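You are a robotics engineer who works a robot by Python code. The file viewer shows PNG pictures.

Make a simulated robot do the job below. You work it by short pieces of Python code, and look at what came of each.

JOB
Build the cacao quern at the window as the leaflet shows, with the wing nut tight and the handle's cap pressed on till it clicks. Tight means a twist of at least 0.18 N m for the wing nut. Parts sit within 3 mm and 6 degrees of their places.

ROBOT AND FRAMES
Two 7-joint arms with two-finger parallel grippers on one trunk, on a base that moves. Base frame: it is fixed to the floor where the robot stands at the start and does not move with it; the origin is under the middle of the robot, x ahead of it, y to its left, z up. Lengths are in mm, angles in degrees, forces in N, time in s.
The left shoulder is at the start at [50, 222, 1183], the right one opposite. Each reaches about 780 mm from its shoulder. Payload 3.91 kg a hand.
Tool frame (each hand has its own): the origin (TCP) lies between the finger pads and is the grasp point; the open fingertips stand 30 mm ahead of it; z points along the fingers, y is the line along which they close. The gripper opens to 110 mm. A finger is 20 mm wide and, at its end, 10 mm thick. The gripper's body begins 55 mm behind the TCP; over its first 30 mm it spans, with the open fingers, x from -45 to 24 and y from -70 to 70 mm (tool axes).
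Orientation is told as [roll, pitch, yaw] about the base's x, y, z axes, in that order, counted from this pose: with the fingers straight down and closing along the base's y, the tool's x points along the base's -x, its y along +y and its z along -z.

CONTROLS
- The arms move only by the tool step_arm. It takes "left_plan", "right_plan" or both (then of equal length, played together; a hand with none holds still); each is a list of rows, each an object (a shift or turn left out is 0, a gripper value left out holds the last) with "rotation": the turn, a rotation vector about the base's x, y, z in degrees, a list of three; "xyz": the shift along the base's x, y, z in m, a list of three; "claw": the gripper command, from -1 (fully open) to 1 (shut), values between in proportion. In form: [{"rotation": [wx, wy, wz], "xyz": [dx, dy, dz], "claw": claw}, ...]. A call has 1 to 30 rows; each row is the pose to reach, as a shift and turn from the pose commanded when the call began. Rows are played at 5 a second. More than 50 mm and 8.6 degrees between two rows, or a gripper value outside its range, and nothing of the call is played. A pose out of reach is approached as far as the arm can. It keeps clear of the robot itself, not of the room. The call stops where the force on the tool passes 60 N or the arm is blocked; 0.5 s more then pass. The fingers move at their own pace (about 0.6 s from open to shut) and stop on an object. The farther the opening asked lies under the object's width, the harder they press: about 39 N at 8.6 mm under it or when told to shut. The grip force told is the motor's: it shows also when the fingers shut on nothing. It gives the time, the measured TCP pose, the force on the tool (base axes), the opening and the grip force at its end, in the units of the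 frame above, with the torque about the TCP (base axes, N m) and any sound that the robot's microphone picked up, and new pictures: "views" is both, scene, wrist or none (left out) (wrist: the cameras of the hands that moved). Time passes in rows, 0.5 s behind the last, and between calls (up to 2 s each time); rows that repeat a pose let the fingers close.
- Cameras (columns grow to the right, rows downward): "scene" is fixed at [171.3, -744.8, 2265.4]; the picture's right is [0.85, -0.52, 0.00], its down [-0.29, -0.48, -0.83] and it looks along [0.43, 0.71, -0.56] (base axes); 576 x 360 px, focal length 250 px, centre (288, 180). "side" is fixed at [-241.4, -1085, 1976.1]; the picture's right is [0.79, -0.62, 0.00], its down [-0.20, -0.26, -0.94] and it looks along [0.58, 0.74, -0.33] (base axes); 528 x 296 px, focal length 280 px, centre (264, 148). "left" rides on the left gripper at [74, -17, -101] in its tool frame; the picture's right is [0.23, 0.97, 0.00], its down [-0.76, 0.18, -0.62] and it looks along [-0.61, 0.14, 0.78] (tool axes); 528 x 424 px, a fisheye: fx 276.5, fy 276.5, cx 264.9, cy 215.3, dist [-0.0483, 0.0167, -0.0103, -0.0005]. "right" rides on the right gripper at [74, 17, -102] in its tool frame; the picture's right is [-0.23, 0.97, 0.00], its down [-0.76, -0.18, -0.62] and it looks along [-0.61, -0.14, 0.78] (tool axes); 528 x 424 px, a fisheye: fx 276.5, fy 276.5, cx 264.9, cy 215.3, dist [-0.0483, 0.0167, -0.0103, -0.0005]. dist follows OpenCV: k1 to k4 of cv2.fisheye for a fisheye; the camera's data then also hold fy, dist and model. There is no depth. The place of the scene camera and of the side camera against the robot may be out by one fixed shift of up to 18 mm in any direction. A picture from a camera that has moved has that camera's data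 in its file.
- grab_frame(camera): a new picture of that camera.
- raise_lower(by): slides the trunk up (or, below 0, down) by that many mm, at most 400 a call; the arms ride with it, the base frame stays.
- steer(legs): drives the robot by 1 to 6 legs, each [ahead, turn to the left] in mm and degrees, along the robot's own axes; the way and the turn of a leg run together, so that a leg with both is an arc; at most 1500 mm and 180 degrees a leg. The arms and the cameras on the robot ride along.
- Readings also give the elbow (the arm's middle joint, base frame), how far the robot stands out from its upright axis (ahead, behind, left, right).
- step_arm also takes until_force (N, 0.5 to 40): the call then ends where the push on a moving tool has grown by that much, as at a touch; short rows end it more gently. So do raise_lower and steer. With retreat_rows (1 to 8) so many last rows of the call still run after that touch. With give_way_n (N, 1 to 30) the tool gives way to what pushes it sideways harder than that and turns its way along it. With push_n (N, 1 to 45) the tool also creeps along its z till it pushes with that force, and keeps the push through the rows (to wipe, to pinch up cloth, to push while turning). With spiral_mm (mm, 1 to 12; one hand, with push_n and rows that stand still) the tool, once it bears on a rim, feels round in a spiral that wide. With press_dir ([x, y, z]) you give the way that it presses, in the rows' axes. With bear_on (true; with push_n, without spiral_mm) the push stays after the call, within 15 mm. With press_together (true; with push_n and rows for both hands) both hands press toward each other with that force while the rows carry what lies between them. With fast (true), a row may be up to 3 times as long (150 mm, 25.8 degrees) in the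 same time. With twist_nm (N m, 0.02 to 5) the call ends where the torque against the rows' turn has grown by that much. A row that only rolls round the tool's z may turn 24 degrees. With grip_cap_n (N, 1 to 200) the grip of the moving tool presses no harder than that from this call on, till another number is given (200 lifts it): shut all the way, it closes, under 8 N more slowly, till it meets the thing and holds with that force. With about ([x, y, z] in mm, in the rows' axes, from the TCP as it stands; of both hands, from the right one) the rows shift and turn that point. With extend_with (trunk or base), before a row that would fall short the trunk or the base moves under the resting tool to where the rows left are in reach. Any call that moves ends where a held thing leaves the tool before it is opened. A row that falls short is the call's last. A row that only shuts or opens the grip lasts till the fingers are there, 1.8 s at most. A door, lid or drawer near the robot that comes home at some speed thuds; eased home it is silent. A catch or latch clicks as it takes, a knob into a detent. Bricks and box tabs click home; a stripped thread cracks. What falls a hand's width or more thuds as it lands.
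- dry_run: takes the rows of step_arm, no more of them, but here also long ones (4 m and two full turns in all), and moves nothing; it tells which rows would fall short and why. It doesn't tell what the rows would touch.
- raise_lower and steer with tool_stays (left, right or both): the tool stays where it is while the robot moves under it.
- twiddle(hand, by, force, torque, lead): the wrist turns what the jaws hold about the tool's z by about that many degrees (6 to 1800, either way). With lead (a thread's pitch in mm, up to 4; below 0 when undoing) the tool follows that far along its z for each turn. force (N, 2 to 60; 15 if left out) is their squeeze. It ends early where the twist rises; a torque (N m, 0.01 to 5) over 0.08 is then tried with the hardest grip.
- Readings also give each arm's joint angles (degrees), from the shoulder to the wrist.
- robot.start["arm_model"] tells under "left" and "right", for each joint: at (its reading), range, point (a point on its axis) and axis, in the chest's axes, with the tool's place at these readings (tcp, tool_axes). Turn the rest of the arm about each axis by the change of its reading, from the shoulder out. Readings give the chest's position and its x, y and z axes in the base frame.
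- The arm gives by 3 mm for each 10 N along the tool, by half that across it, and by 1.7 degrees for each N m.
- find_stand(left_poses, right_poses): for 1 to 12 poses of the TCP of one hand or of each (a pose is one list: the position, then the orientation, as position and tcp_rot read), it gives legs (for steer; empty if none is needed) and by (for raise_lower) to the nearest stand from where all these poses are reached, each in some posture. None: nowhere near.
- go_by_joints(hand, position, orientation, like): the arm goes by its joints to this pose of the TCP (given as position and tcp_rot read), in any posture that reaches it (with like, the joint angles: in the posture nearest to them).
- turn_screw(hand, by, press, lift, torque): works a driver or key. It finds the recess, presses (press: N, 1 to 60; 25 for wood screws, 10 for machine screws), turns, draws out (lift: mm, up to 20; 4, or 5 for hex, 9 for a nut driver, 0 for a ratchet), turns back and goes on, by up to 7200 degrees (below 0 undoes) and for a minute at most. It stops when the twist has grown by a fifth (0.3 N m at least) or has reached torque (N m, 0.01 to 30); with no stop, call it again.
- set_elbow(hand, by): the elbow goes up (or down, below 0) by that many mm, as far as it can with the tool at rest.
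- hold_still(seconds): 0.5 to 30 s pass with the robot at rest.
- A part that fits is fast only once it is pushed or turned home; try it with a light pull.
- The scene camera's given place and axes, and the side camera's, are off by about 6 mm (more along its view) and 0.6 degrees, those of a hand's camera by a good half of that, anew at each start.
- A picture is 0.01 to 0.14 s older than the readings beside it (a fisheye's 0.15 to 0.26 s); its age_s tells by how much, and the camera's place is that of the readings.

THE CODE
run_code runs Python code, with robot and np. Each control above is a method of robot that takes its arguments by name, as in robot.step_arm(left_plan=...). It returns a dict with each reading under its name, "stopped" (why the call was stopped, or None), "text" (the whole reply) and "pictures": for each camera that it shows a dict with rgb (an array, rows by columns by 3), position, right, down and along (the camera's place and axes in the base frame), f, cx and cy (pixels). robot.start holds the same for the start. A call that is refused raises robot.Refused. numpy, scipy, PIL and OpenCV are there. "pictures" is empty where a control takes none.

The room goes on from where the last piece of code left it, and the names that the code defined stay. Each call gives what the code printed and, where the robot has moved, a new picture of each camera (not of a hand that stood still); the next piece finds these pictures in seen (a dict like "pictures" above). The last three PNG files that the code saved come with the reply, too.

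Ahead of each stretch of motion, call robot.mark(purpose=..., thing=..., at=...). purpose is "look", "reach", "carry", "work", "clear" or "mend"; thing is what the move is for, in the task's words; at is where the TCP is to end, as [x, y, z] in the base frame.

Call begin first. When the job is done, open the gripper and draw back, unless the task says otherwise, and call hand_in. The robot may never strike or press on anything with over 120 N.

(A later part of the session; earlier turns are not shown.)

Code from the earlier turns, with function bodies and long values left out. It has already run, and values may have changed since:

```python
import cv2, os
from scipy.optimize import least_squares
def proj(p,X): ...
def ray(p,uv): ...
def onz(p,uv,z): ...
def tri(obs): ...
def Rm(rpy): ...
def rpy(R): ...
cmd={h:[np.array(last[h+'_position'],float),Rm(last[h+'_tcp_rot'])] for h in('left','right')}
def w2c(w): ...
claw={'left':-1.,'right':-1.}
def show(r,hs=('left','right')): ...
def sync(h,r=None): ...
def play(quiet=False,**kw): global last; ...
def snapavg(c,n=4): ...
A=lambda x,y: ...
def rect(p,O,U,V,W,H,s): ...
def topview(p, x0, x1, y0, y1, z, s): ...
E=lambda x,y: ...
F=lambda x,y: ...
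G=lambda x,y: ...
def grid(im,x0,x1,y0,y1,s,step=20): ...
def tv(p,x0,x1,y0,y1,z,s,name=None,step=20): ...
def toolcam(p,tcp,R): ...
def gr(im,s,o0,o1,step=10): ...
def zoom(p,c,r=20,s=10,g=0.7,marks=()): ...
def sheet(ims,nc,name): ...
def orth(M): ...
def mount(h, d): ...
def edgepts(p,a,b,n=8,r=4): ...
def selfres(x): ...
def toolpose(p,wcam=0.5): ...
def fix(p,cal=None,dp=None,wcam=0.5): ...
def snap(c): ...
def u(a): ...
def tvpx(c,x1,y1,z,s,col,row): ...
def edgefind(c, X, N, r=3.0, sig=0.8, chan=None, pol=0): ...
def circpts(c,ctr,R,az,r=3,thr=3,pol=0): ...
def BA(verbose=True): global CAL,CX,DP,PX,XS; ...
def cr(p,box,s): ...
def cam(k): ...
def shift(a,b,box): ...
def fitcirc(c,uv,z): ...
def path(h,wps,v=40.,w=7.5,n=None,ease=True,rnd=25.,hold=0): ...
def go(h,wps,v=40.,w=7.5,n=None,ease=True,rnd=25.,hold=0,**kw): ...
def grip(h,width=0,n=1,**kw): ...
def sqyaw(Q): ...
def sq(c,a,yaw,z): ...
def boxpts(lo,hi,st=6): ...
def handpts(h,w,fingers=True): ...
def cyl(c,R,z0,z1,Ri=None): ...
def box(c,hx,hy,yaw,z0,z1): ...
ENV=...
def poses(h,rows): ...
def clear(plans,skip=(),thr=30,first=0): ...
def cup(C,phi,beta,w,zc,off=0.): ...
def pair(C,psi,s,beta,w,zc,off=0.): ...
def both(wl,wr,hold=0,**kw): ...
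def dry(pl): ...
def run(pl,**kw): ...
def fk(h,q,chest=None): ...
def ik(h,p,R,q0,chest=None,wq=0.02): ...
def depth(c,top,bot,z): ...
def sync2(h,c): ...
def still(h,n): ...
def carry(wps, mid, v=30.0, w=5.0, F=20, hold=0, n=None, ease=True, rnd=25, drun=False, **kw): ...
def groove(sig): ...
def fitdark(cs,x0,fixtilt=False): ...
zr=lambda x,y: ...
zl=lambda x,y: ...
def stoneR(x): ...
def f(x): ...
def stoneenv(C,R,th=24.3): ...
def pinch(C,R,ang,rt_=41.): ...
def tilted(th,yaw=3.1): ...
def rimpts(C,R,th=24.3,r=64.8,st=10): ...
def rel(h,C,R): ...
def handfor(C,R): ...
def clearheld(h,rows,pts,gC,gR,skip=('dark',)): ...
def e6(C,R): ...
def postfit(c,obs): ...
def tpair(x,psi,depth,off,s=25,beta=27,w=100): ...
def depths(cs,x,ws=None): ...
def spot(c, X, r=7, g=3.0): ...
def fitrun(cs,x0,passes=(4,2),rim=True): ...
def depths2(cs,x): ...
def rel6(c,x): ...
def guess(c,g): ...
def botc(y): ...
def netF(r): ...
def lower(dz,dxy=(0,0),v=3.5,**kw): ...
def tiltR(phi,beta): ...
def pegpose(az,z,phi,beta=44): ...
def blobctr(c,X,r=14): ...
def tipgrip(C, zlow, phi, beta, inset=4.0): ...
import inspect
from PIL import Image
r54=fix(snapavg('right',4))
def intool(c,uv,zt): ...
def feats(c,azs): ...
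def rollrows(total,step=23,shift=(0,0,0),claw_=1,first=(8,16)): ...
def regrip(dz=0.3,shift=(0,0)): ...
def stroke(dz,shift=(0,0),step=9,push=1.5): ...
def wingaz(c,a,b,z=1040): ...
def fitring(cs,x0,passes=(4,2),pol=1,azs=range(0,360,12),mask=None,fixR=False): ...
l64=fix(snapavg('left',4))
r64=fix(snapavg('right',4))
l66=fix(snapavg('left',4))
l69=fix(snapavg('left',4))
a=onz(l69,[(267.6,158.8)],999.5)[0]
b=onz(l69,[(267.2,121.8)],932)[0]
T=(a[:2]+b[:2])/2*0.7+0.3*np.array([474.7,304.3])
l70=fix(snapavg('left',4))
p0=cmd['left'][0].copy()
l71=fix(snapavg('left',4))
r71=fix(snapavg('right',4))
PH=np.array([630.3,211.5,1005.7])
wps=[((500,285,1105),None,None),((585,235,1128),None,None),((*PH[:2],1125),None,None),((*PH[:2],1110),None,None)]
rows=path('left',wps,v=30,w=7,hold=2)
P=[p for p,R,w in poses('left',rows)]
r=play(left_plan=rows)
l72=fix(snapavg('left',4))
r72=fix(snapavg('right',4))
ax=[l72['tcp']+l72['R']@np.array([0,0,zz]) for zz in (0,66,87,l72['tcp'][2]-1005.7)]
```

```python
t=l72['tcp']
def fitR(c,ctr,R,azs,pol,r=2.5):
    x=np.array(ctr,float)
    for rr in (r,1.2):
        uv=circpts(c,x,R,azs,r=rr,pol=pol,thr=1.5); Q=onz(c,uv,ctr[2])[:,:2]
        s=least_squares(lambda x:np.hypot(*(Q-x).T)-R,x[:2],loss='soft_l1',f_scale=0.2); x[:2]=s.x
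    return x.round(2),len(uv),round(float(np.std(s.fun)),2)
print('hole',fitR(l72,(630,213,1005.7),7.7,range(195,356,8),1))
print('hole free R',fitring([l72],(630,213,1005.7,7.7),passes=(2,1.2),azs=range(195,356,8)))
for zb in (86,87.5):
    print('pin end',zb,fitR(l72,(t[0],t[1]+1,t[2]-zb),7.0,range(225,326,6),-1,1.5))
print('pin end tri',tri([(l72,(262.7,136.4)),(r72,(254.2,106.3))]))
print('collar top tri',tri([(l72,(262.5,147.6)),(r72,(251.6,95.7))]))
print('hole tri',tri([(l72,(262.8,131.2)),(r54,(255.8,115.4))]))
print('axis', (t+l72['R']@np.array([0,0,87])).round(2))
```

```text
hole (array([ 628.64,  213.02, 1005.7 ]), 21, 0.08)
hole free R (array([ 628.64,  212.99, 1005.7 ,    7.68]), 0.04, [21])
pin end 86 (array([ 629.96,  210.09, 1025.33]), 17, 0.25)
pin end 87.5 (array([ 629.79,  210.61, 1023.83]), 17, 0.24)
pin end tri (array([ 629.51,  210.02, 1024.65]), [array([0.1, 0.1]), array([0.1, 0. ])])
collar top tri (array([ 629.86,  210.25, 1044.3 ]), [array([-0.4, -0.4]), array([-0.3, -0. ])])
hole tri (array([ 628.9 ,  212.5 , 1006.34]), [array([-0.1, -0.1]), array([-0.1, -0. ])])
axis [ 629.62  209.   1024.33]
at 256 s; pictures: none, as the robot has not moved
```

```python
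sync2('left',l72)
T=t[:2]+np.array([-1.0,2.7])
r=go('left',[((*T,1102),None,None),((*T,1095),None,None),((*T,1064),None,None)],v=3.2,ease=False,rnd=0,hold=1,until_force=3)
l73=fix(snapavg('left',4)); r73=fix(snapavg('right',4))
print(l73['tcp'],rpy(l73['R']))
ax=[l73['tcp']+l73['R']@np.array([0,0,zz]) for zz in (0,66,87,l73['tcp'][2]-1005.7)]
sheet([zoom(l73,(262,140),35,12,marks=proj(l73,ax)),zoom(r73,(252,100),35,12,marks=proj(r73,ax))],2,'a.png')
```

```text
left p [ 627.9  211.6 1072.9] rot [-0.4  0.4 95. ] F [ 1.6 -1.2  0.2] T [-0.09 -0.11 -0.01] w 9.1 g 26.9 q [ 94.  34. -84.  72. -89.  98. -47.]
t 259.8 stopped: stopped in row 14 (left hand): the force on the tool changed by as much as was asked; the commanded pose now lies on the row's line, as far along as the tool got {"left joints allow a turn about the tool's z of": [120.0, -220.0], 'stops so far': '2, the hardest at 104 N', 'stopped in row 14 (left hand)': "the force on the tool changed by as much as was asked; the commanded pose now lies on the row's line, as far along as the tool got"}
[ 628.31  212.19 1073.3 ] [-0.43  0.34 95.02]
at 260 s; pictures: scene, left, side, a.png
```

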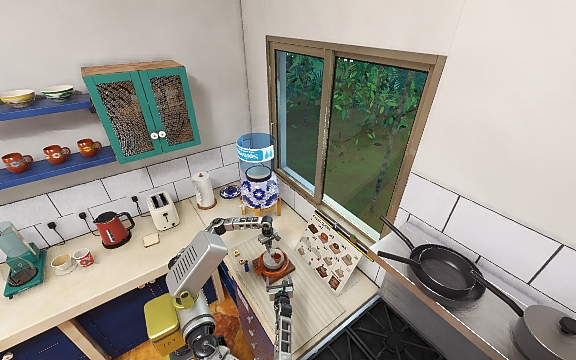

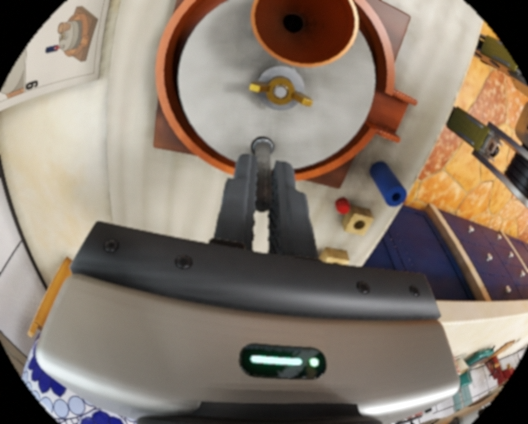

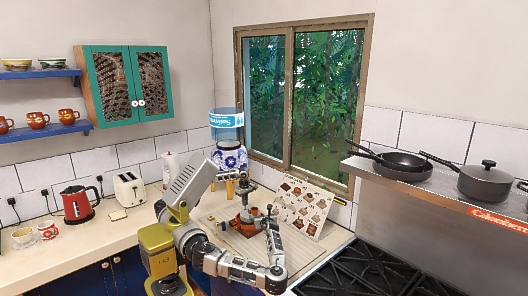

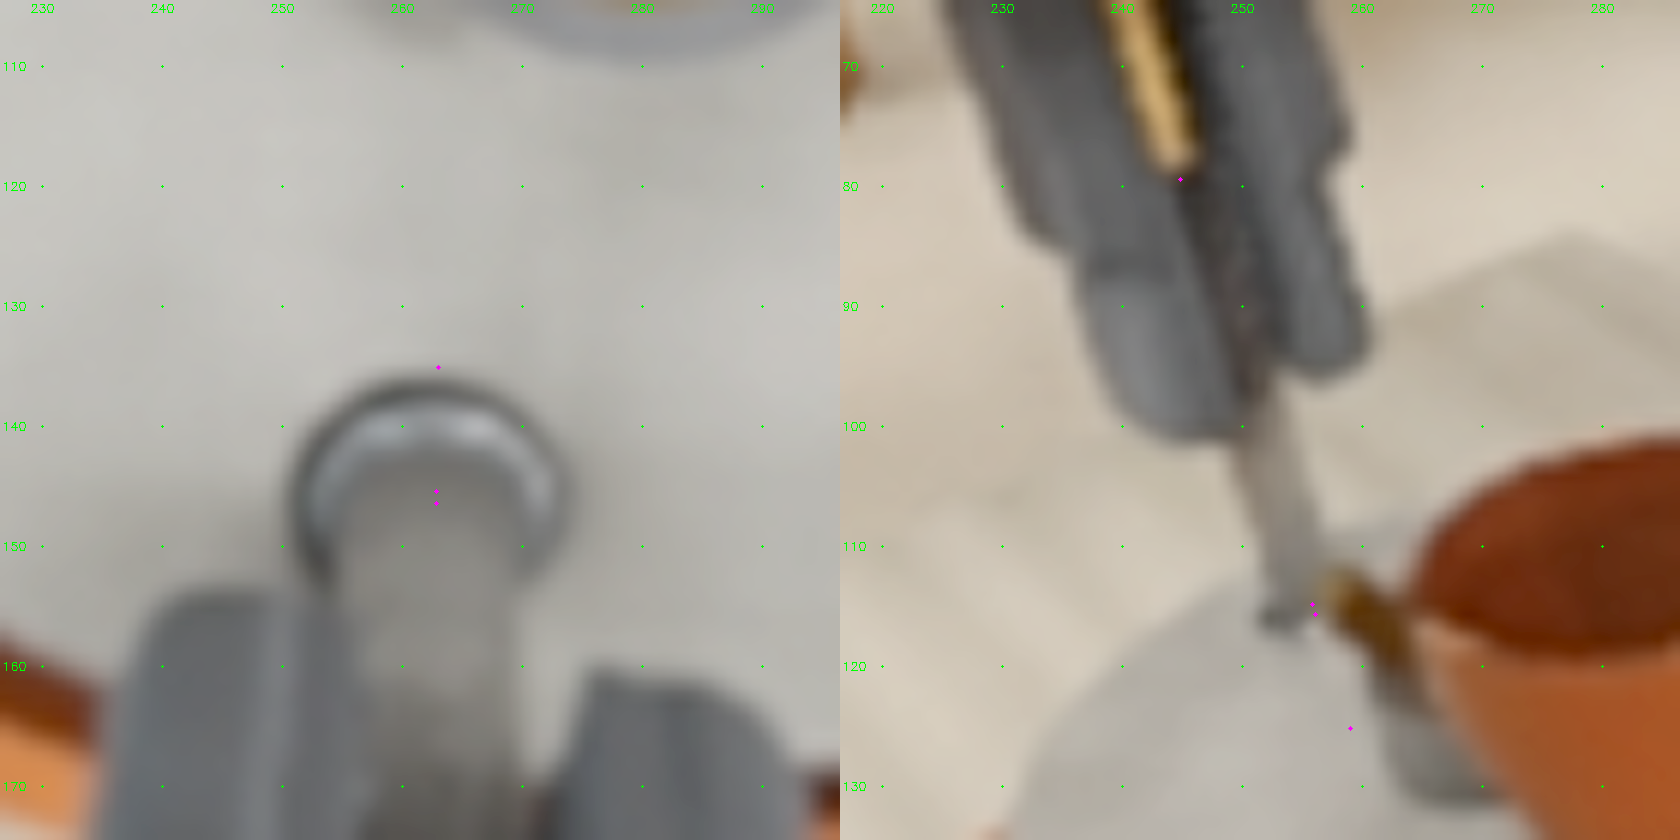

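```python
for c in (l69,l70,l71):
    print(c['position'].round(1), fitring([c],(479,233,964,12),passes=(4,2),pol=1), fitring([c],(479,233,964,5.3),passes=(4,2),pol=1))
print(fitring([l70,r64],(479,233,964,5.3),passes=(3,1.5),pol=1))
print(tri([(l70,(296.3,55.5)),(r64,(177.9,168.8))]))
sheet([zoom(c,proj(c,(479,233,950))[0],32,10) for c in (l69,l70,l72)],3,'a.png')
```

```text
[ 498.7  232.4 1148.7] (array([477.39, 234.92, 964.  ,  12.64]), 0.06, [27]) (array([477.37, 234.97, 964.  ,   5.21]), 0.02, [30])
[ 497.1  227.3 1106.1] (array([478.49, 234.03, 964.  ,  12.76]), 0.05, [28]) (array([478.46, 234.06, 964.  ,   5.31]), 0.03, [30])
[ 494.5  225.4 1148.4] (array([477.13, 233.77, 964.  ,  12.8 ]), 0.05, [26]) (array([476.99, 233.9 , 964.  ,   5.26]), 0.02, [30])
(array([478.73, 233.93, 966.57,   5.16]), 0.09, [30, 29])
(array([478.54, 233.81, 966.3 ]), [array([0.6, 0.2]), array([ 0.2, -0.1])])
at 260 s; pictures: a.png
```

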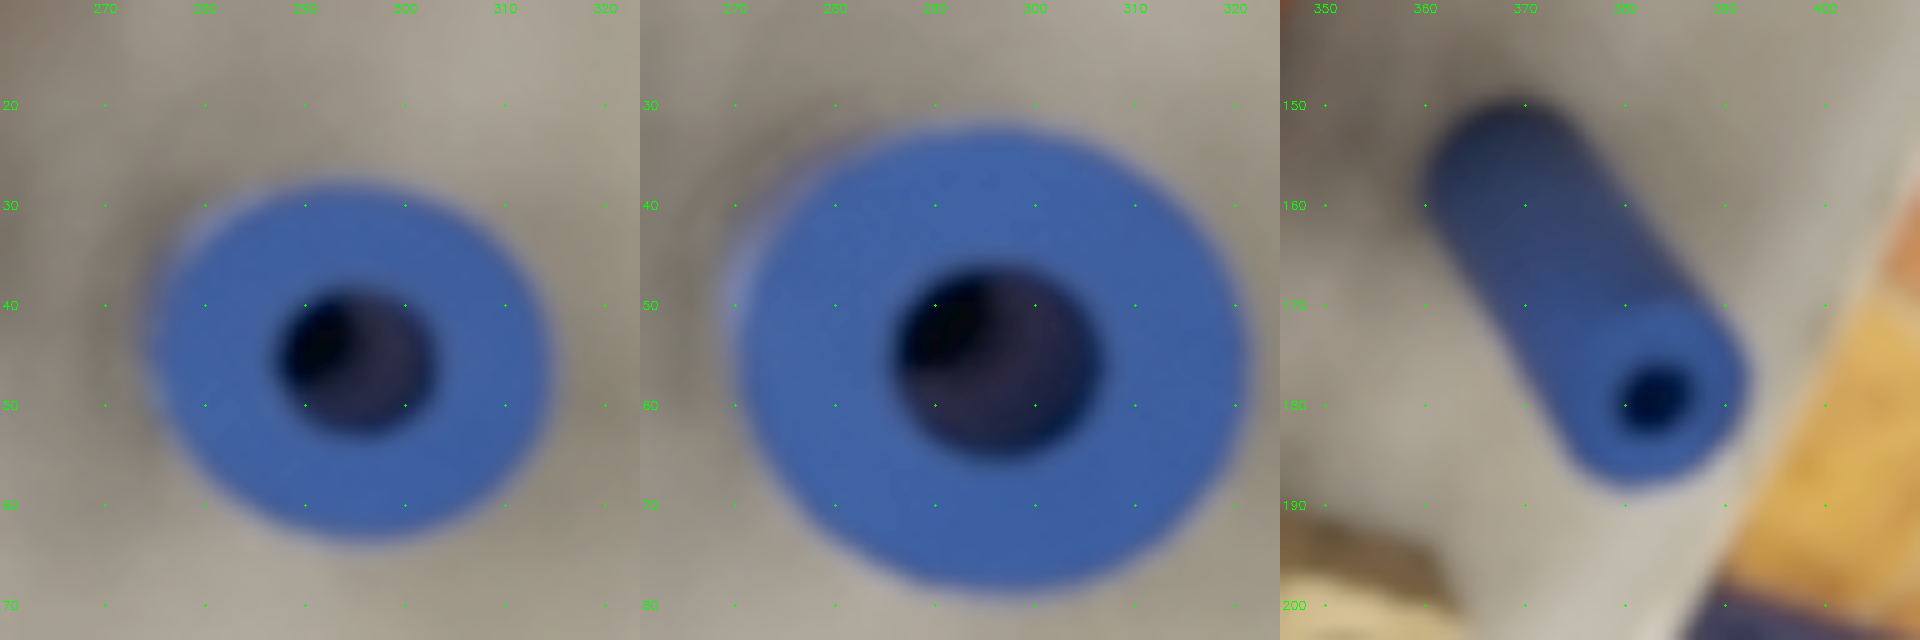

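```python
ENV['pin']=cyl((629,212.5),5.5,1005,1075); ENV['blue']=cyl((478,234.2),12.6,910,966.5)
p0=cmd['left'][0].copy()
robot.mark(purpose='clear',thing='handle pin',at=[628.5,212,1118])
r=grip('left',42,1)
l74=fix(snapavg('left',4))
wps=[((p0[0],p0[1],1122),(0,0,95),42),((540,225,1110),None,42),((478,234.2,1060),None,42),((478,234.2,1008),None,42)]
rows=path('left',wps,v=32,w=7,hold=2)
clear({'left':rows}); print([np.round(p) for p,R,w in poses('left',rows)][:6])
robot.mark(purpose='reach',thing='blue handle',at=[478,234.2,964])
r=play(left_plan=rows)
l75=fix(snapavg('left',4)); r75=fix(snapavg('right',4))
print(l75['tcp'],rpy(l75['R']))
xb=fitring([l75],(478,234.2,966.3,5.2),passes=(6,3,1.5),pol=1); print(xb)
sheet([zoom(l74,(262,175),45,8),zoom(l75,(262,150),45,8),zoom(r75,(255,100),45,8)],3,'a.png')
```

```text
left p [ 626.6  211.8 1072.9] rot [-0.1  0.3 95.1] F [ 0.5 -0.2 -0.4] T [ 0.    0.02 -0.03] w 42.3 g 0.2 q [ 94.  34. -84.  72. -89.  99. -47.]
t 260.3 stopped: None {'left_mean force': [0.65, -0.62, -0.06], 'right_mean force': [-0.1, -0.12, 0.05], "left joints allow a turn about the tool's z of": [120.0, -220.0], 'stops so far': '2, the hardest at 104 N'}
rows 13 clear {'l:nut': (25.6, 0), 'l:pin': (13.0, 3), 'l:blue': (14.3, 12)}
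[array([ 628.,  212., 1082.]), array([ 627.,  212., 1107.]), array([ 612.,  214., 1119.]), array([ 585.,  218., 1116.]), array([ 557.,  222., 1112.]), array([ 532.,  226., 1102.])]
left p [ 477.8  232.7 1007.8] rot [ 0.4 -0.4 95. ] F [ 0.  -0.4 -0.1] T [-0.01  0.03  0.01] w 42.3 g 0.0 q [ 87.  58. -86. 116. -90.  92. -27.]
t 263.0 stopped: None {'left_mean force': [-0.04, -0.2, -0.29], 'right_mean force': [0.4, 0.17, -0.21], "left joints allow a turn about the tool's z of": [140.0, -200.0], 'stops so far': '2, the hardest at 104 N'}
[ 477.45  233.   1008.29] [ 0.46 -0.36 95.01]
(array([478.54, 233.73, 966.3 ,   5.16]), 0.01, [30])
at 263 s; pictures: scene, left, side
```

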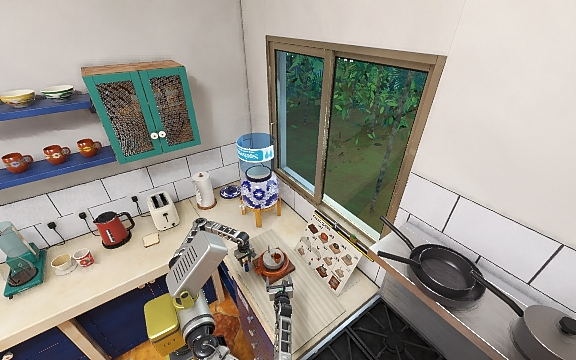

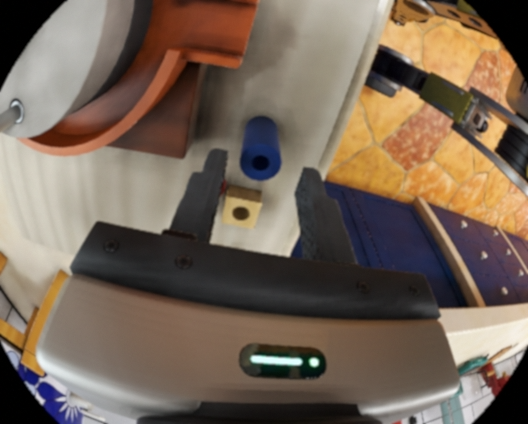

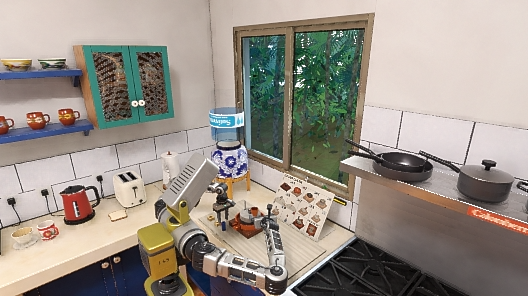

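```python
sync2('left',l75)
T=xb[0][:2]
r=go('left',[((*T,998),(0,0,95),None),((*T,966),None,None)],v=6,ease=False,hold=2,until_force=4)
l76=fix(snapavg('left',4))
print(l76['tcp'],rpy(l76['R']))
x,e,n=fitring([l76],(*T,966.3,5.2),passes=(6,3,1.5),pol=1); print(x,'in tool',l76['R'].T@(x[:3]-l76['tcp']))
ax=[l76['tcp']+l76['R']@np.array([0,0,l76['tcp'][2]-zz]) for zz in (966.3,910)]
sheet([zoom(l74,(262,175),55,6),zoom(l76,(262,175),55,6,marks=proj(l76,ax)),zoom(r75,(255,100),55,6)],3,'b.png')
```

```text
left p [478.1 234.  966.1] rot [ 0.1  0.1 95. ] F [-0.8 -0.1  1.1] T [ 0.03 -0.02  0.02] w 42.3 g 0.0 q [ 82.  58. -88. 116. -96.  87. -28.]
t 265.2 stopped: None {'left_mean force': [-0.07, -0.08, 0.03], 'right_mean force': [0.16, 0.25, 0.42], "left joints allow a turn about the tool's z of": [140.0, -200.0], 'stops so far': '2, the hardest at 104 N'}
[477.98 234.63 966.14] [ 0.09  0.07 95.  ]
[477.77 233.15 966.3    5.23] in tool [ 1.45  0.34 -0.16]
at 265 s; pictures: scene, left, side, b.png
```

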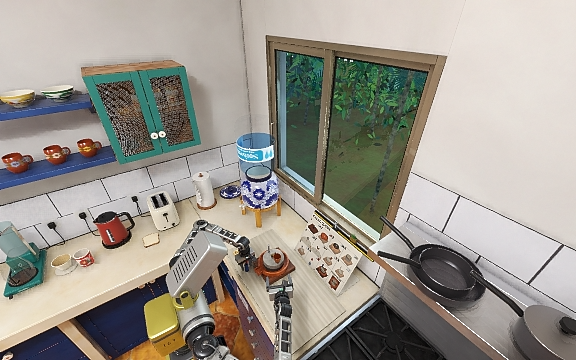

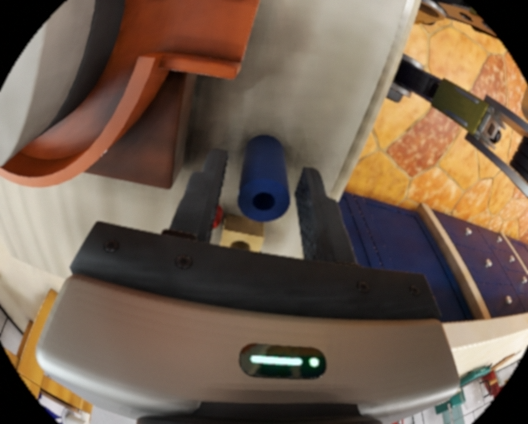

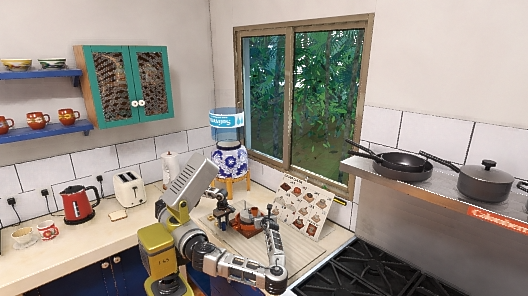

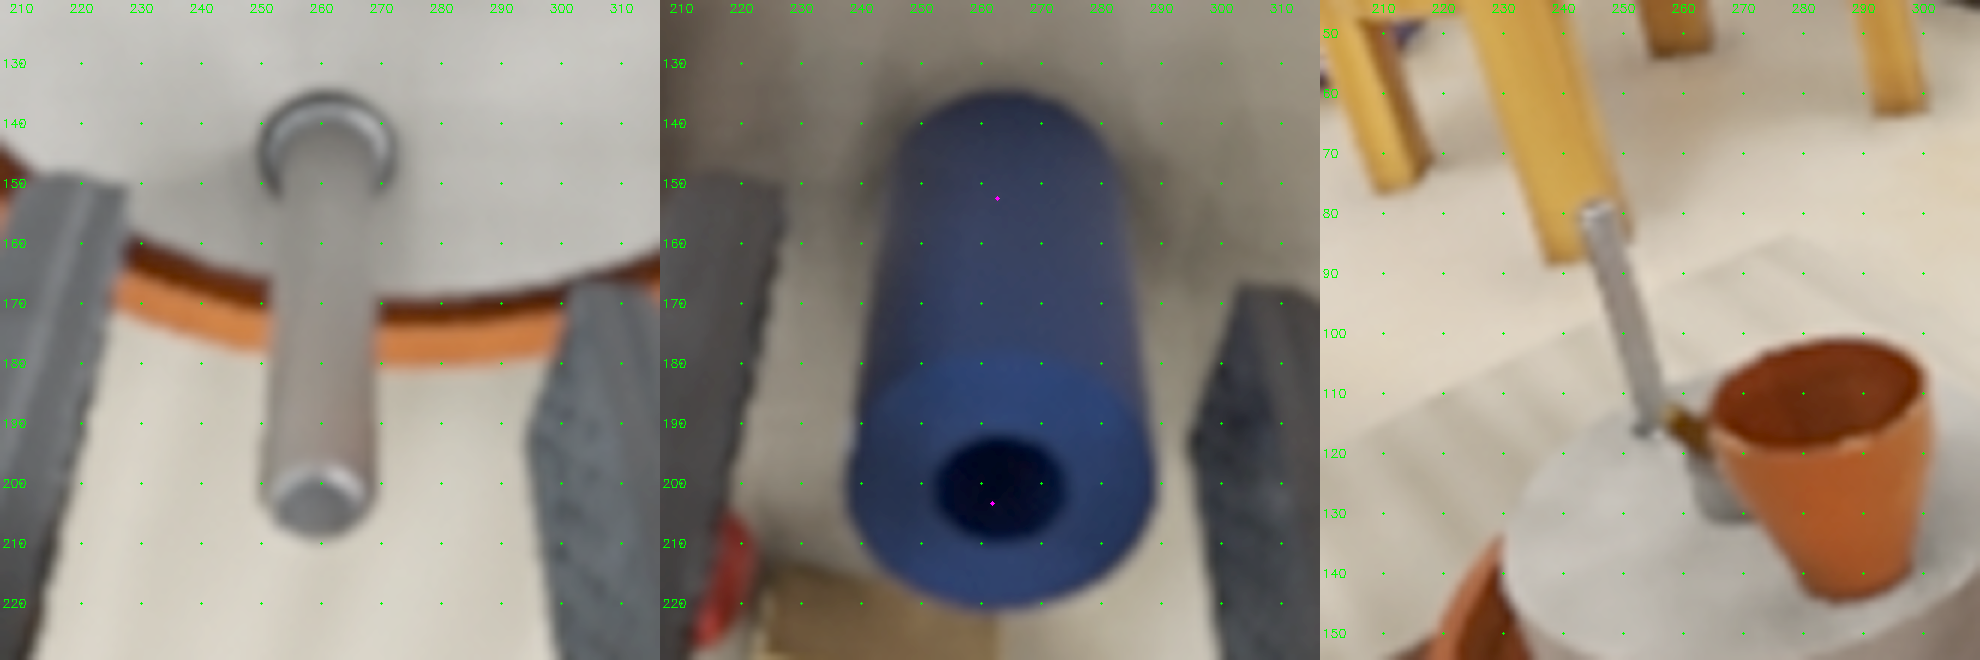

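```python
print('pin top',tri([(l74,(259.4,204)),(r75,(245.3,79.6))]),'foot',onz(l74,[(261,144.3)],1005.7).round(2), onz(l74,[(259.4,204)],1074).round(2))
r=grip('left',0,1,grip_cap_n=30)
l77=fix(snapavg('left',4))
x,e,n=fitring([l77],(*T,966.3,5.2),passes=(6,3,1.5),pol=1); BT=l77['R'].T@(x[:3]-l77['tcp']); print(x,'in tool',BT)
xb2=fitR(l77,(*x[:2],910),12.5,range(215,336,6),-1); print(xb2, l77['R'].T@(xb2[0]-l77['tcp']))
ENV.pop('blue',None)
robot.mark(purpose='carry',thing='blue handle',at=[629,213.5,1062])
p0=cmd['left'][0].copy()
wps=[((p0[0],p0[1],1030),None,None),((530,228,1130),None,None),((590,219,1160),None,None),((629,213.8,1158),None,None),((629,213.8,1143),None,None)]
rows=path('left',wps,v=32,w=7,hold=2)
clear({'left':rows})
P=[p for p,R,w in poses('left',rows)]
print([ (round(float(min(ENV[k](np.array([p+np.array([dx,dy,-57]) for dx,dy in ((13,0),(-13,0),(0,13),(0,-13),(0,0))])).min() for p in P)),1),k) for k in ('nut','hopper','quern','tray','pin','spout')])
```

```text
pin top (array([ 628.45,  213.55, 1072.97]), [array([-0.8, -1.1]), array([-0.4, -0.1])]) foot [[ 628.53  212.42 1005.7 ]] [[ 628.1   213.31 1074.  ]]
left p [478.1 234.1 966.2] rot [ 0.1  0.1 95. ] F [ 0.2 -0.1 -0.5] T [ 0.02 -0.03  0.03] w 25.3 g 26.8 q [ 82.  58. -88. 116. -96.  87. -28.]
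t 266.4 stopped: None {'left_mean force': [-0.03, -0.17, 0.01], 'right_mean force': [-0.17, -0.18, -0.09], "left joints allow a turn about the tool's z of": [140.0, -200.0], 'stops so far': '2, the hardest at 104 N'}
[478.25 233.22 966.3    5.26] in tool [ 1.52 -0.09 -0.11]
numpy/_core/_methods.py:222: RuntimeWarning: Degrees of freedom <= 0 for slice
  ret = _var(a, axis=axis, dtype=dtype, out=out, ddof=ddof,
numpy/_core/_methods.py:180: RuntimeWarning: invalid value encountered in divide
  arrmean = um.true_divide(arrmean, div, out=arrmean,
numpy/_core/_methods.py:214: RuntimeWarning: invalid value encountered in scalar divide
  ret = ret.dtype.type(ret / rcount)
(array([478.25, 233.22, 910.  ]), 0, nan) [ 1.45 -0.18 56.19]
rows 14 clear {}
[(47.5, 'nut'), (62.1, 'hopper'), (69.3, 'quern'), (57.5, 'tray'), (11.0, 'pin'), (44.2, 'spout')]
at 266 s; pictures: scene, left, side
```

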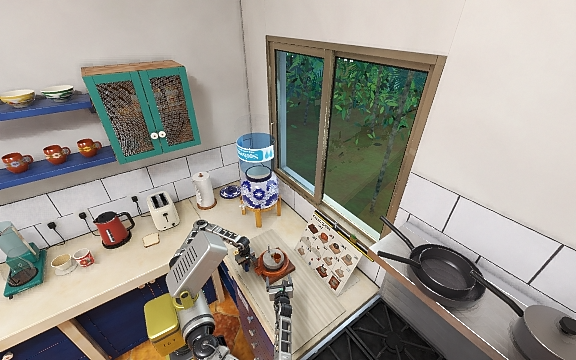

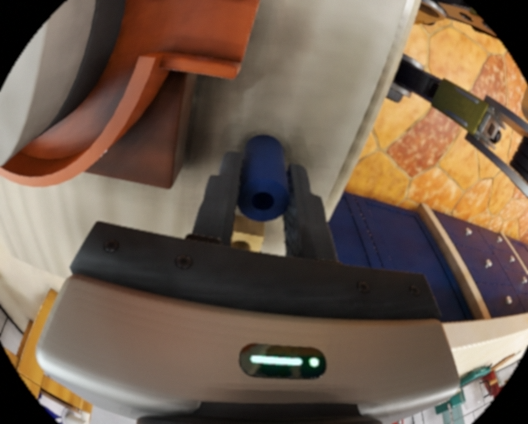

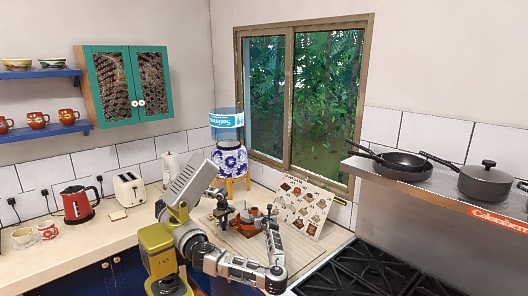

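```python
r=play(left_plan=rows)
l78=fix(snapavg('left',4)); r78=fix(snapavg('right',4))
t=l78['tcp']; print(t,rpy(l78['R']))
ax=[t+l78['R']@np.array([1.5,-0.1,zz]) for zz in (0,56,t[2]-1073.5,t[2]-1005.7)]
sheet([zoom(l78,(262,135),35,12,marks=proj(l78,ax)),zoom(r78,(245,85),35,12,marks=proj(r78,ax))],2,'a.png')
```

```text
left p [ 631.1  216.  1141.4] rot [ 0.   0.1 95. ] F [ 0.  -0.8 -0.2] T [ 0.   -0.02  0.05] w 25.3 g 27.0 q [104.  31. -88.  65. -82. 104. -50.]
t 269.3 stopped: None {'left_mean force': [0.19, -0.08, -0.39], 'right_mean force': [0.43, -0.15, -0.3], "left joints allow a turn about the tool's z of": [120.0, -220.0], 'stops so far': '2, the hardest at 104 N'}
[ 631.51  216.6  1142.47] [ 0.02  0.04 95.08]
at 269 s; pictures: scene, left, side, a.png
```

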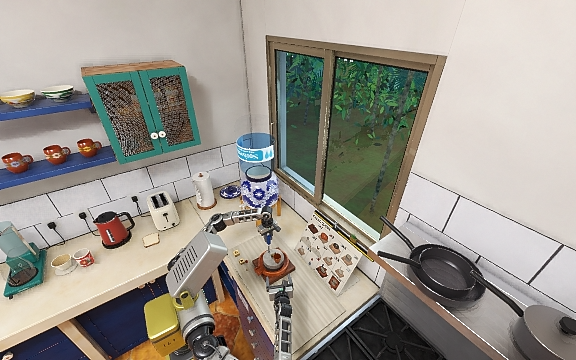

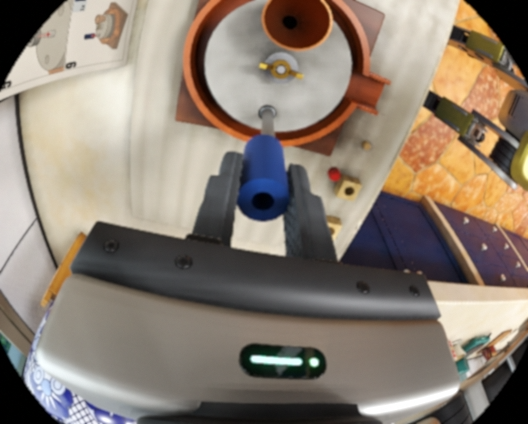

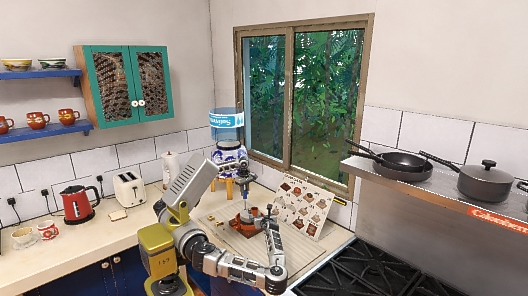

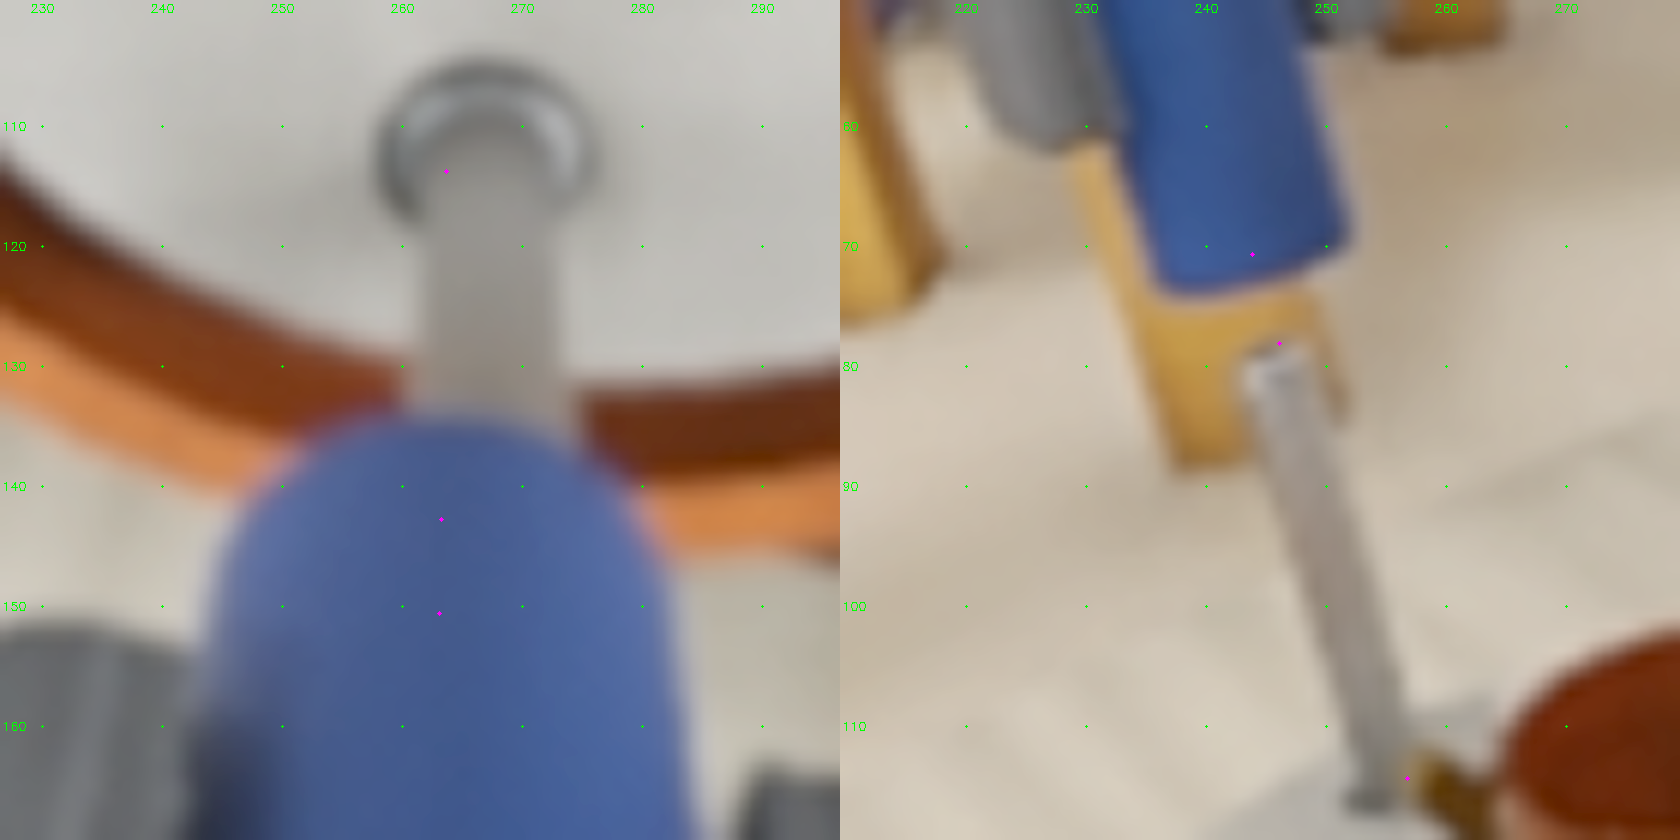

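```python
foot=fitR(l78,(628.5,213.5,1005.7),7.7,range(190,360,8),1,3); print('foot',foot, onz(l78,[(266.8,112.6)],1005.7).round(2))
foot74=fitR(l74,(628.5,212.4,1005.7),7.7,range(190,360,8),1,2); print('foot74',foot74)
hb=t+l78['R']@np.array([1.5,-0.1,56.2])
print('handle bottom pred',hb.round(2),'fit',fitR(l78,hb,12.6,range(215,336,6),0,2))
print('shaft at row130',onz(l78,[(267.6,130)],1040).round(2),onz(l78,[(267.6,130)],1045).round(2))
print('top74',fitR(l74,(628.2,213.4,1072),4.75,range(20,170,10),1,2))
# right camera: sideways offset between handle axis and pin axis
def side(c,uv,y):
    o=c['position']; d=ray(c,[uv])[0]; return (o+d*(y-o[1])/d[1]).round(2)
print(r78['position'].round(1),'pin top',side(r78,(245.6,80),214.5),'pin foot',side(r78,(255.6,115),213.5),'handle',side(r78,(243.8,70.6),hb[1]))
Image.fromarray(zoom(l78,(350,175),50,9)).save('a.png')
```

```text
foot (array([ 629.44,  212.31, 1005.7 ]), 18, 0.38) [[ 629.37  213.05 1005.7 ]]
foot74 (array([ 628.05,  212.28, 1005.7 ]), 22, 0.31)
handle bottom pred [ 631.72  215.08 1086.27] fit (array([ 631.52,  215.78, 1086.27]), 20, 0.32)
shaft at row130 [[ 627.58  217.07 1040.  ]] [[ 628.23  215.27 1045.  ]]
top74 (array([ 628.11,  213.25, 1072.  ]), 15, 0.12)
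[ 522.1 -151.8 1237.3] pin top [ 630.02  214.5  1071.15] pin foot [ 629.06  213.5  1006.42] handle [ 631.69  215.08 1086.7 ]
at 269 s; pictures: a.png
```

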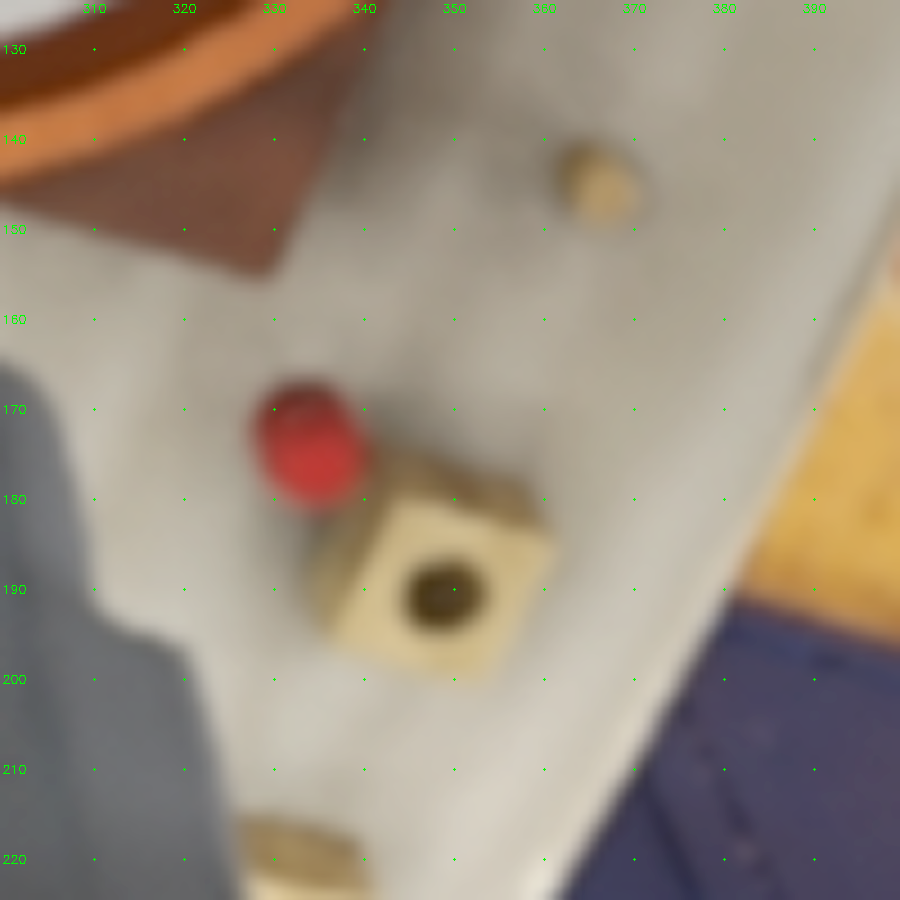

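```python
sync2('left',l78)
T=t[:2]+np.array([-2.3,-1.7])
p0=cmd['left'][0].copy()
zs=[1139,1136.5,1134,1132,1130,1128,1126,1123,1119]+list(np.arange(1114,1070,-5.))+[1070,1067,1064,1061,1058,1056]
rows=[{'xyz':[(T[0]-p0[0])/1000*min(1,(i+1)/2),(T[1]-p0[1])/1000*min(1,(i+1)/2),(z-p0[2])/1000],'rotation':[0,0,0],'claw':1} for i,z in enumerate(zs)]
r=play(left_plan=rows,until_force=4)
l79=fix(snapavg('left',4)); r79=fix(snapavg('right',4))
t=l79['tcp']; print(t,rpy(l79['R']))
ax=[t+l79['R']@np.array([1.5,-0.1,zz]) for zz in (0,56,t[2]-1073.5,t[2]-1005.7)]
sheet([zoom(l79,(262,160),60,7,marks=proj(l79,ax)),zoom(r79,(248,90),42,10,marks=proj(r79,ax))],2,'a.png')
```

```text
left p [ 628.2  213.1 1062.4] rot [ 0.   0.1 95. ] F [ 0.4  0.2 -0.1] T [0.01 0.   0.01] w 25.3 g 26.9 q [ 97.  34. -91.  72. -85.  94. -47.]
t 274.6 stopped: stopped in row 24 (left hand): the force on the tool changed by as much as was asked; the commanded pose now lies on the row's line, as far along as the tool got {"left joints allow a turn about the tool's z of": [120.0, -220.0], 'stops so far': '2, the hardest at 104 N', 'stopped in row 24 (left hand)': "the force on the tool changed by as much as was asked; the commanded pose now lies on the row's line, as far along as the tool got"}
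[ 628.16  213.59 1062.25] [ 0.05  0.1  95.08]
at 275 s; pictures: scene, left, side, a.png
```

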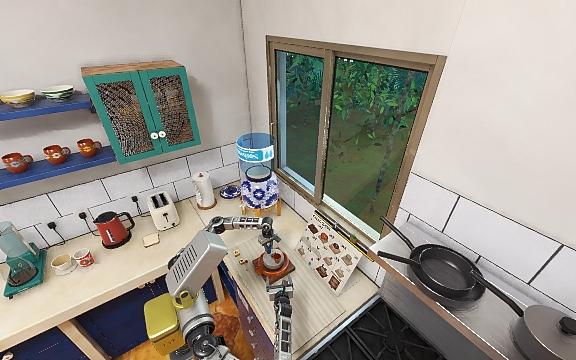

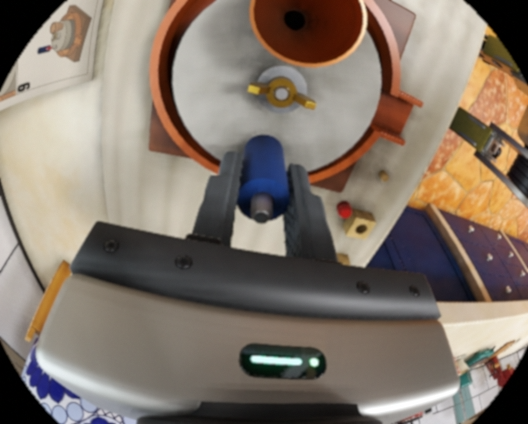

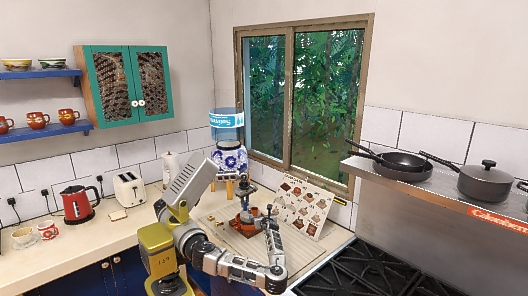

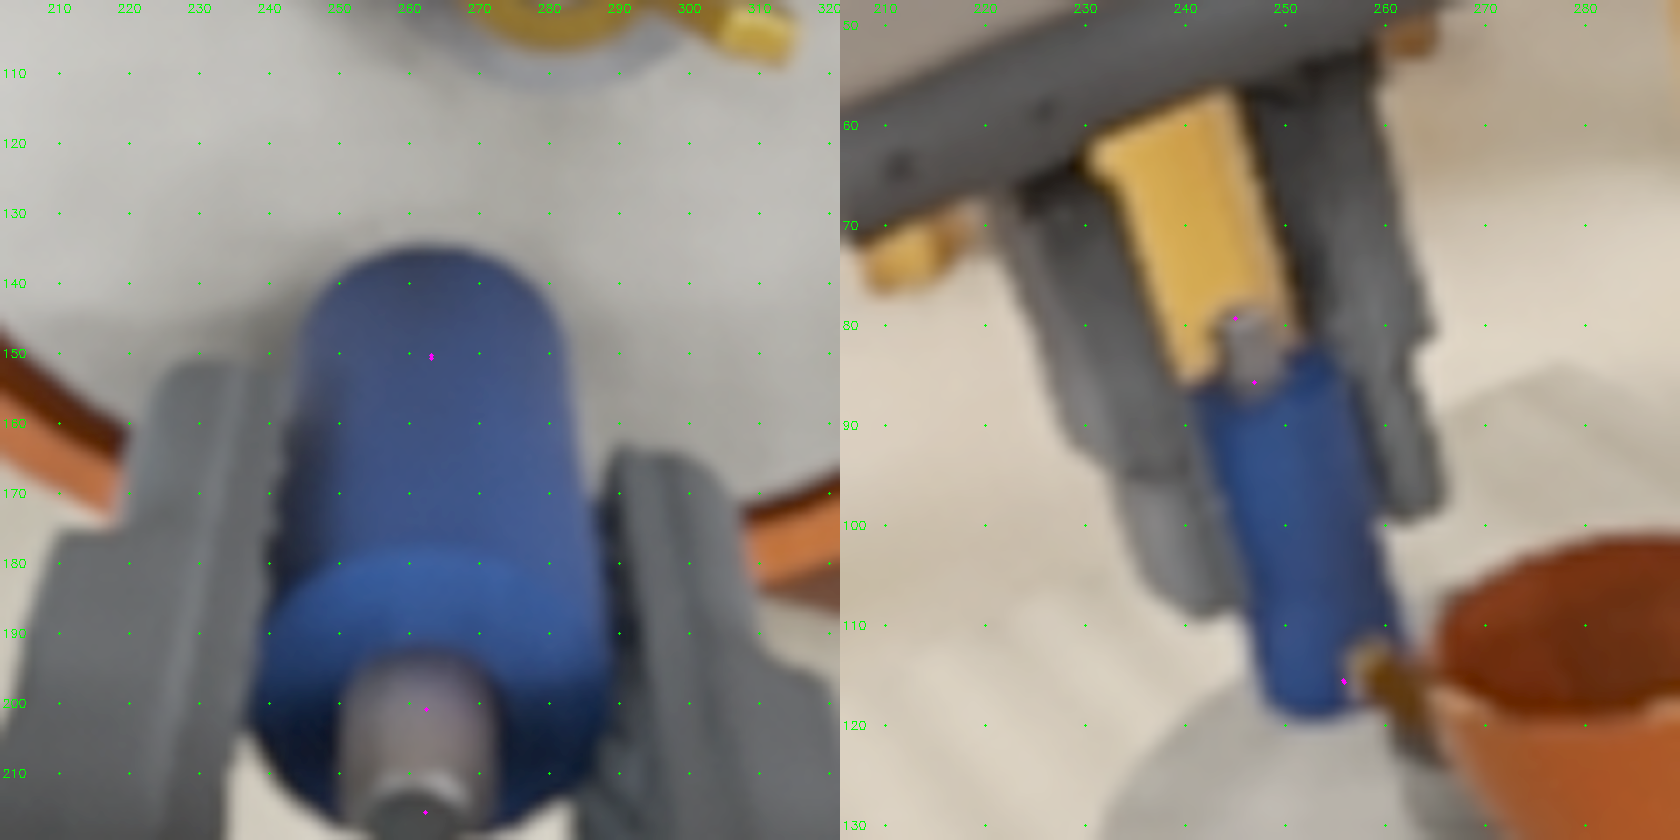

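```python
print('cap top',tri([(l64,(263.2,13)),(l70,(229.8,117.8)),(l69,(240.3,98.3)),(r64,(191.7,162.2))]))
for c in (l64,l66):
    print(c['position'].round(1),fitring([c],(501,289,922,8.5),passes=(4,2),pol=0))
    
print('holder corners',onz(l64,[(279.2,14),(318.5,25),(308.3,60),(268.7,49)],931).round(1))
a=tv(l64,455,525,265,335,925,10,None,10); b=tv(l70,455,525,265,335,925,10,None,10)
Image.fromarray(np.hstack([a,b,cv2.resize(zoom(l76,(220,215),25,14),(700,700))])).save('a.png')
```

```text
cap top (array([501.29, 292.61, 922.88]), [array([0.9, 0. ]), array([-0.1,  0.8]), array([-1. , -0.6]), array([-0.1,  0.1])])
[ 495.5  306.9 1141.3] (array([503.42, 290.38, 922.  ,   8.78]), 0.17, [17])
[ 493.5  309.3 1142.4] (array([502.97, 291.14, 922.  ,   7.58]), 0.24, [24])
holder corners [[490.6 290.5 931. ]
 [461.2 288.7 931. ]
 [458.8 318.4 931. ]
 [489.2 319.8 931. ]]
at 275 s; pictures: none, as the robot has not moved
```

View /workdir/runs/start0/a.png

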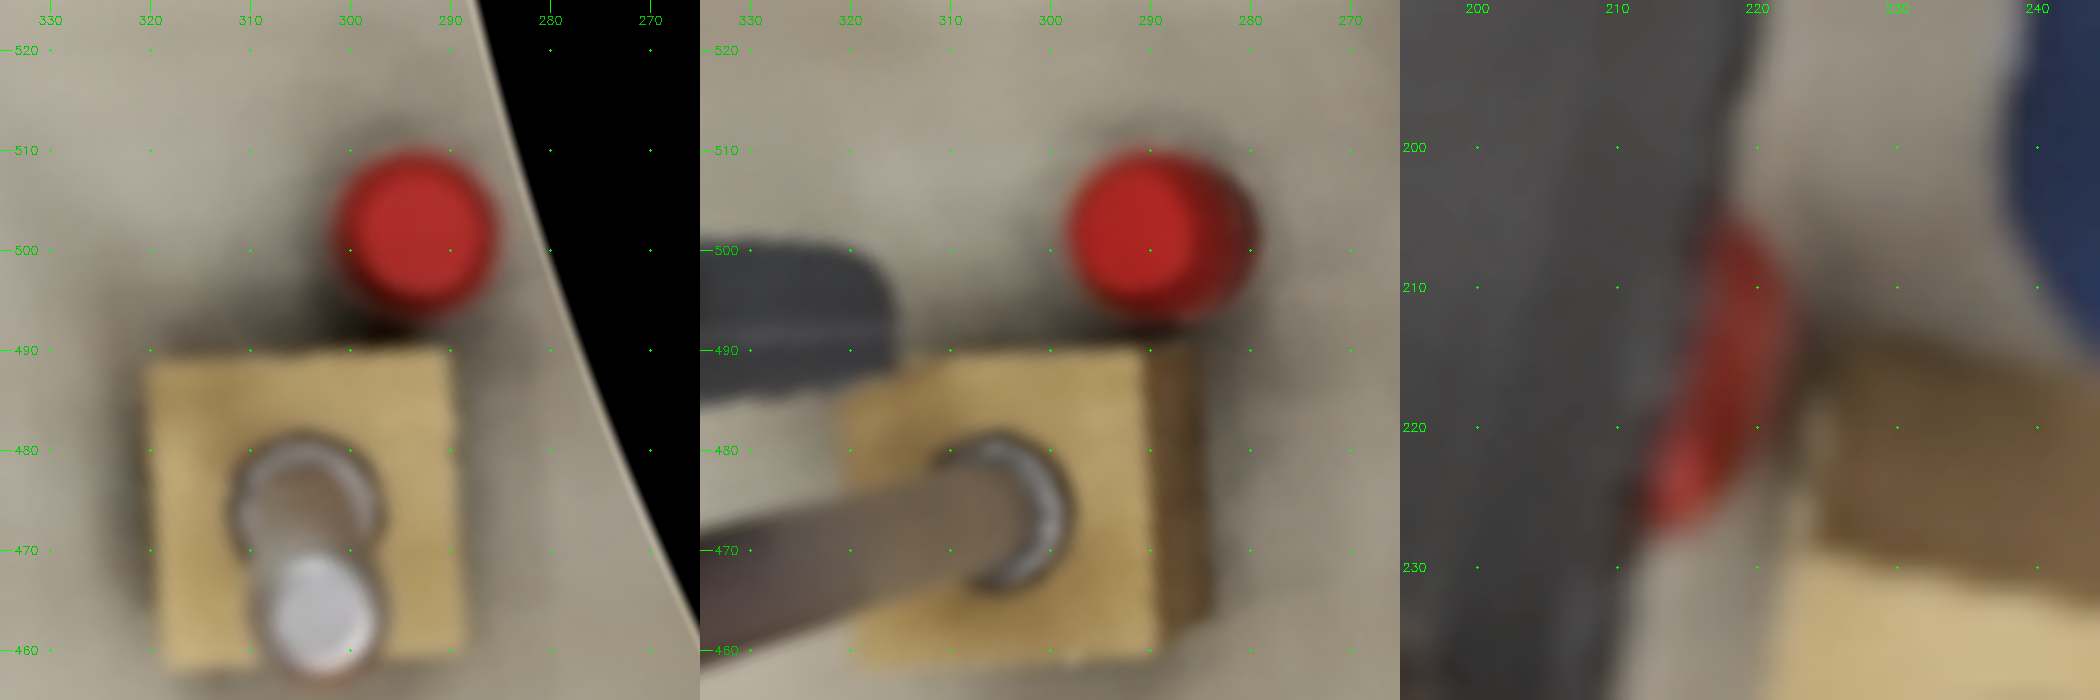

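```python
ENV['blue']=cyl((628.8,212.8),12.7,1005,1063)
ENV['pinblock']=box((475,304.4),15,15,3,910,931.5) if len(inspect.signature(box).parameters)==6 else ENV['pinblock']
ENV['cap']=cyl((501.6,293),8.6,910,926)
p0=cmd['left'][0].copy()
sv=[cmd['left'][0].copy(),cmd['left'][1].copy()],claw['left']
claw['left']=w2c(42)
wps=[((p0[0],p0[1],1122),(0,0,98),42),((560,260,1112),(0,0,135),42),((502.6,292.8,1055),(0,0,168),28),((502.6,292.8,985),(0,0,170),28)]
rows=path('left',wps,v=32,w=7.5,hold=2)
clear({'left':rows}); print([np.round(p) for p,R,w in poses('left',rows)][:6])
rows2=path('left',wps+[((502.6,292.8,943),(0,0,170),28)],v=32,w=7.5,hold=2); clear({'left':rows2})
dry({'left':rows2})
claw['left']=sv[1]
```

```text
rows 19 clear {'l:nut': (25.0, 0), 'l:pin': (14.8, 1), 'l:blue': (7.8, 0), 'l:base': (25.3, 16), 'l:pinblock': (24.1, 16), 'l:cap': (29.5, 18)}
[array([ 628.,  213., 1072.]), array([ 628.,  213., 1097.]), array([ 625.,  215., 1117.]), array([ 615.,  222., 1120.]), array([ 603.,  230., 1118.]), array([ 591.,  238., 1117.])]
rows 20 clear {'l:nut': (25.0, 0), 'l:pin': (14.8, 1), 'l:blue': (7.8, 0), 'l:base': (20.4, 16), 'l:pinblock': (5.4, 19), 'l:cap': (5.4, 19), 'l:table': (3.0, 17)}
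every row is in reach
at 275 s; pictures: scene, side
```

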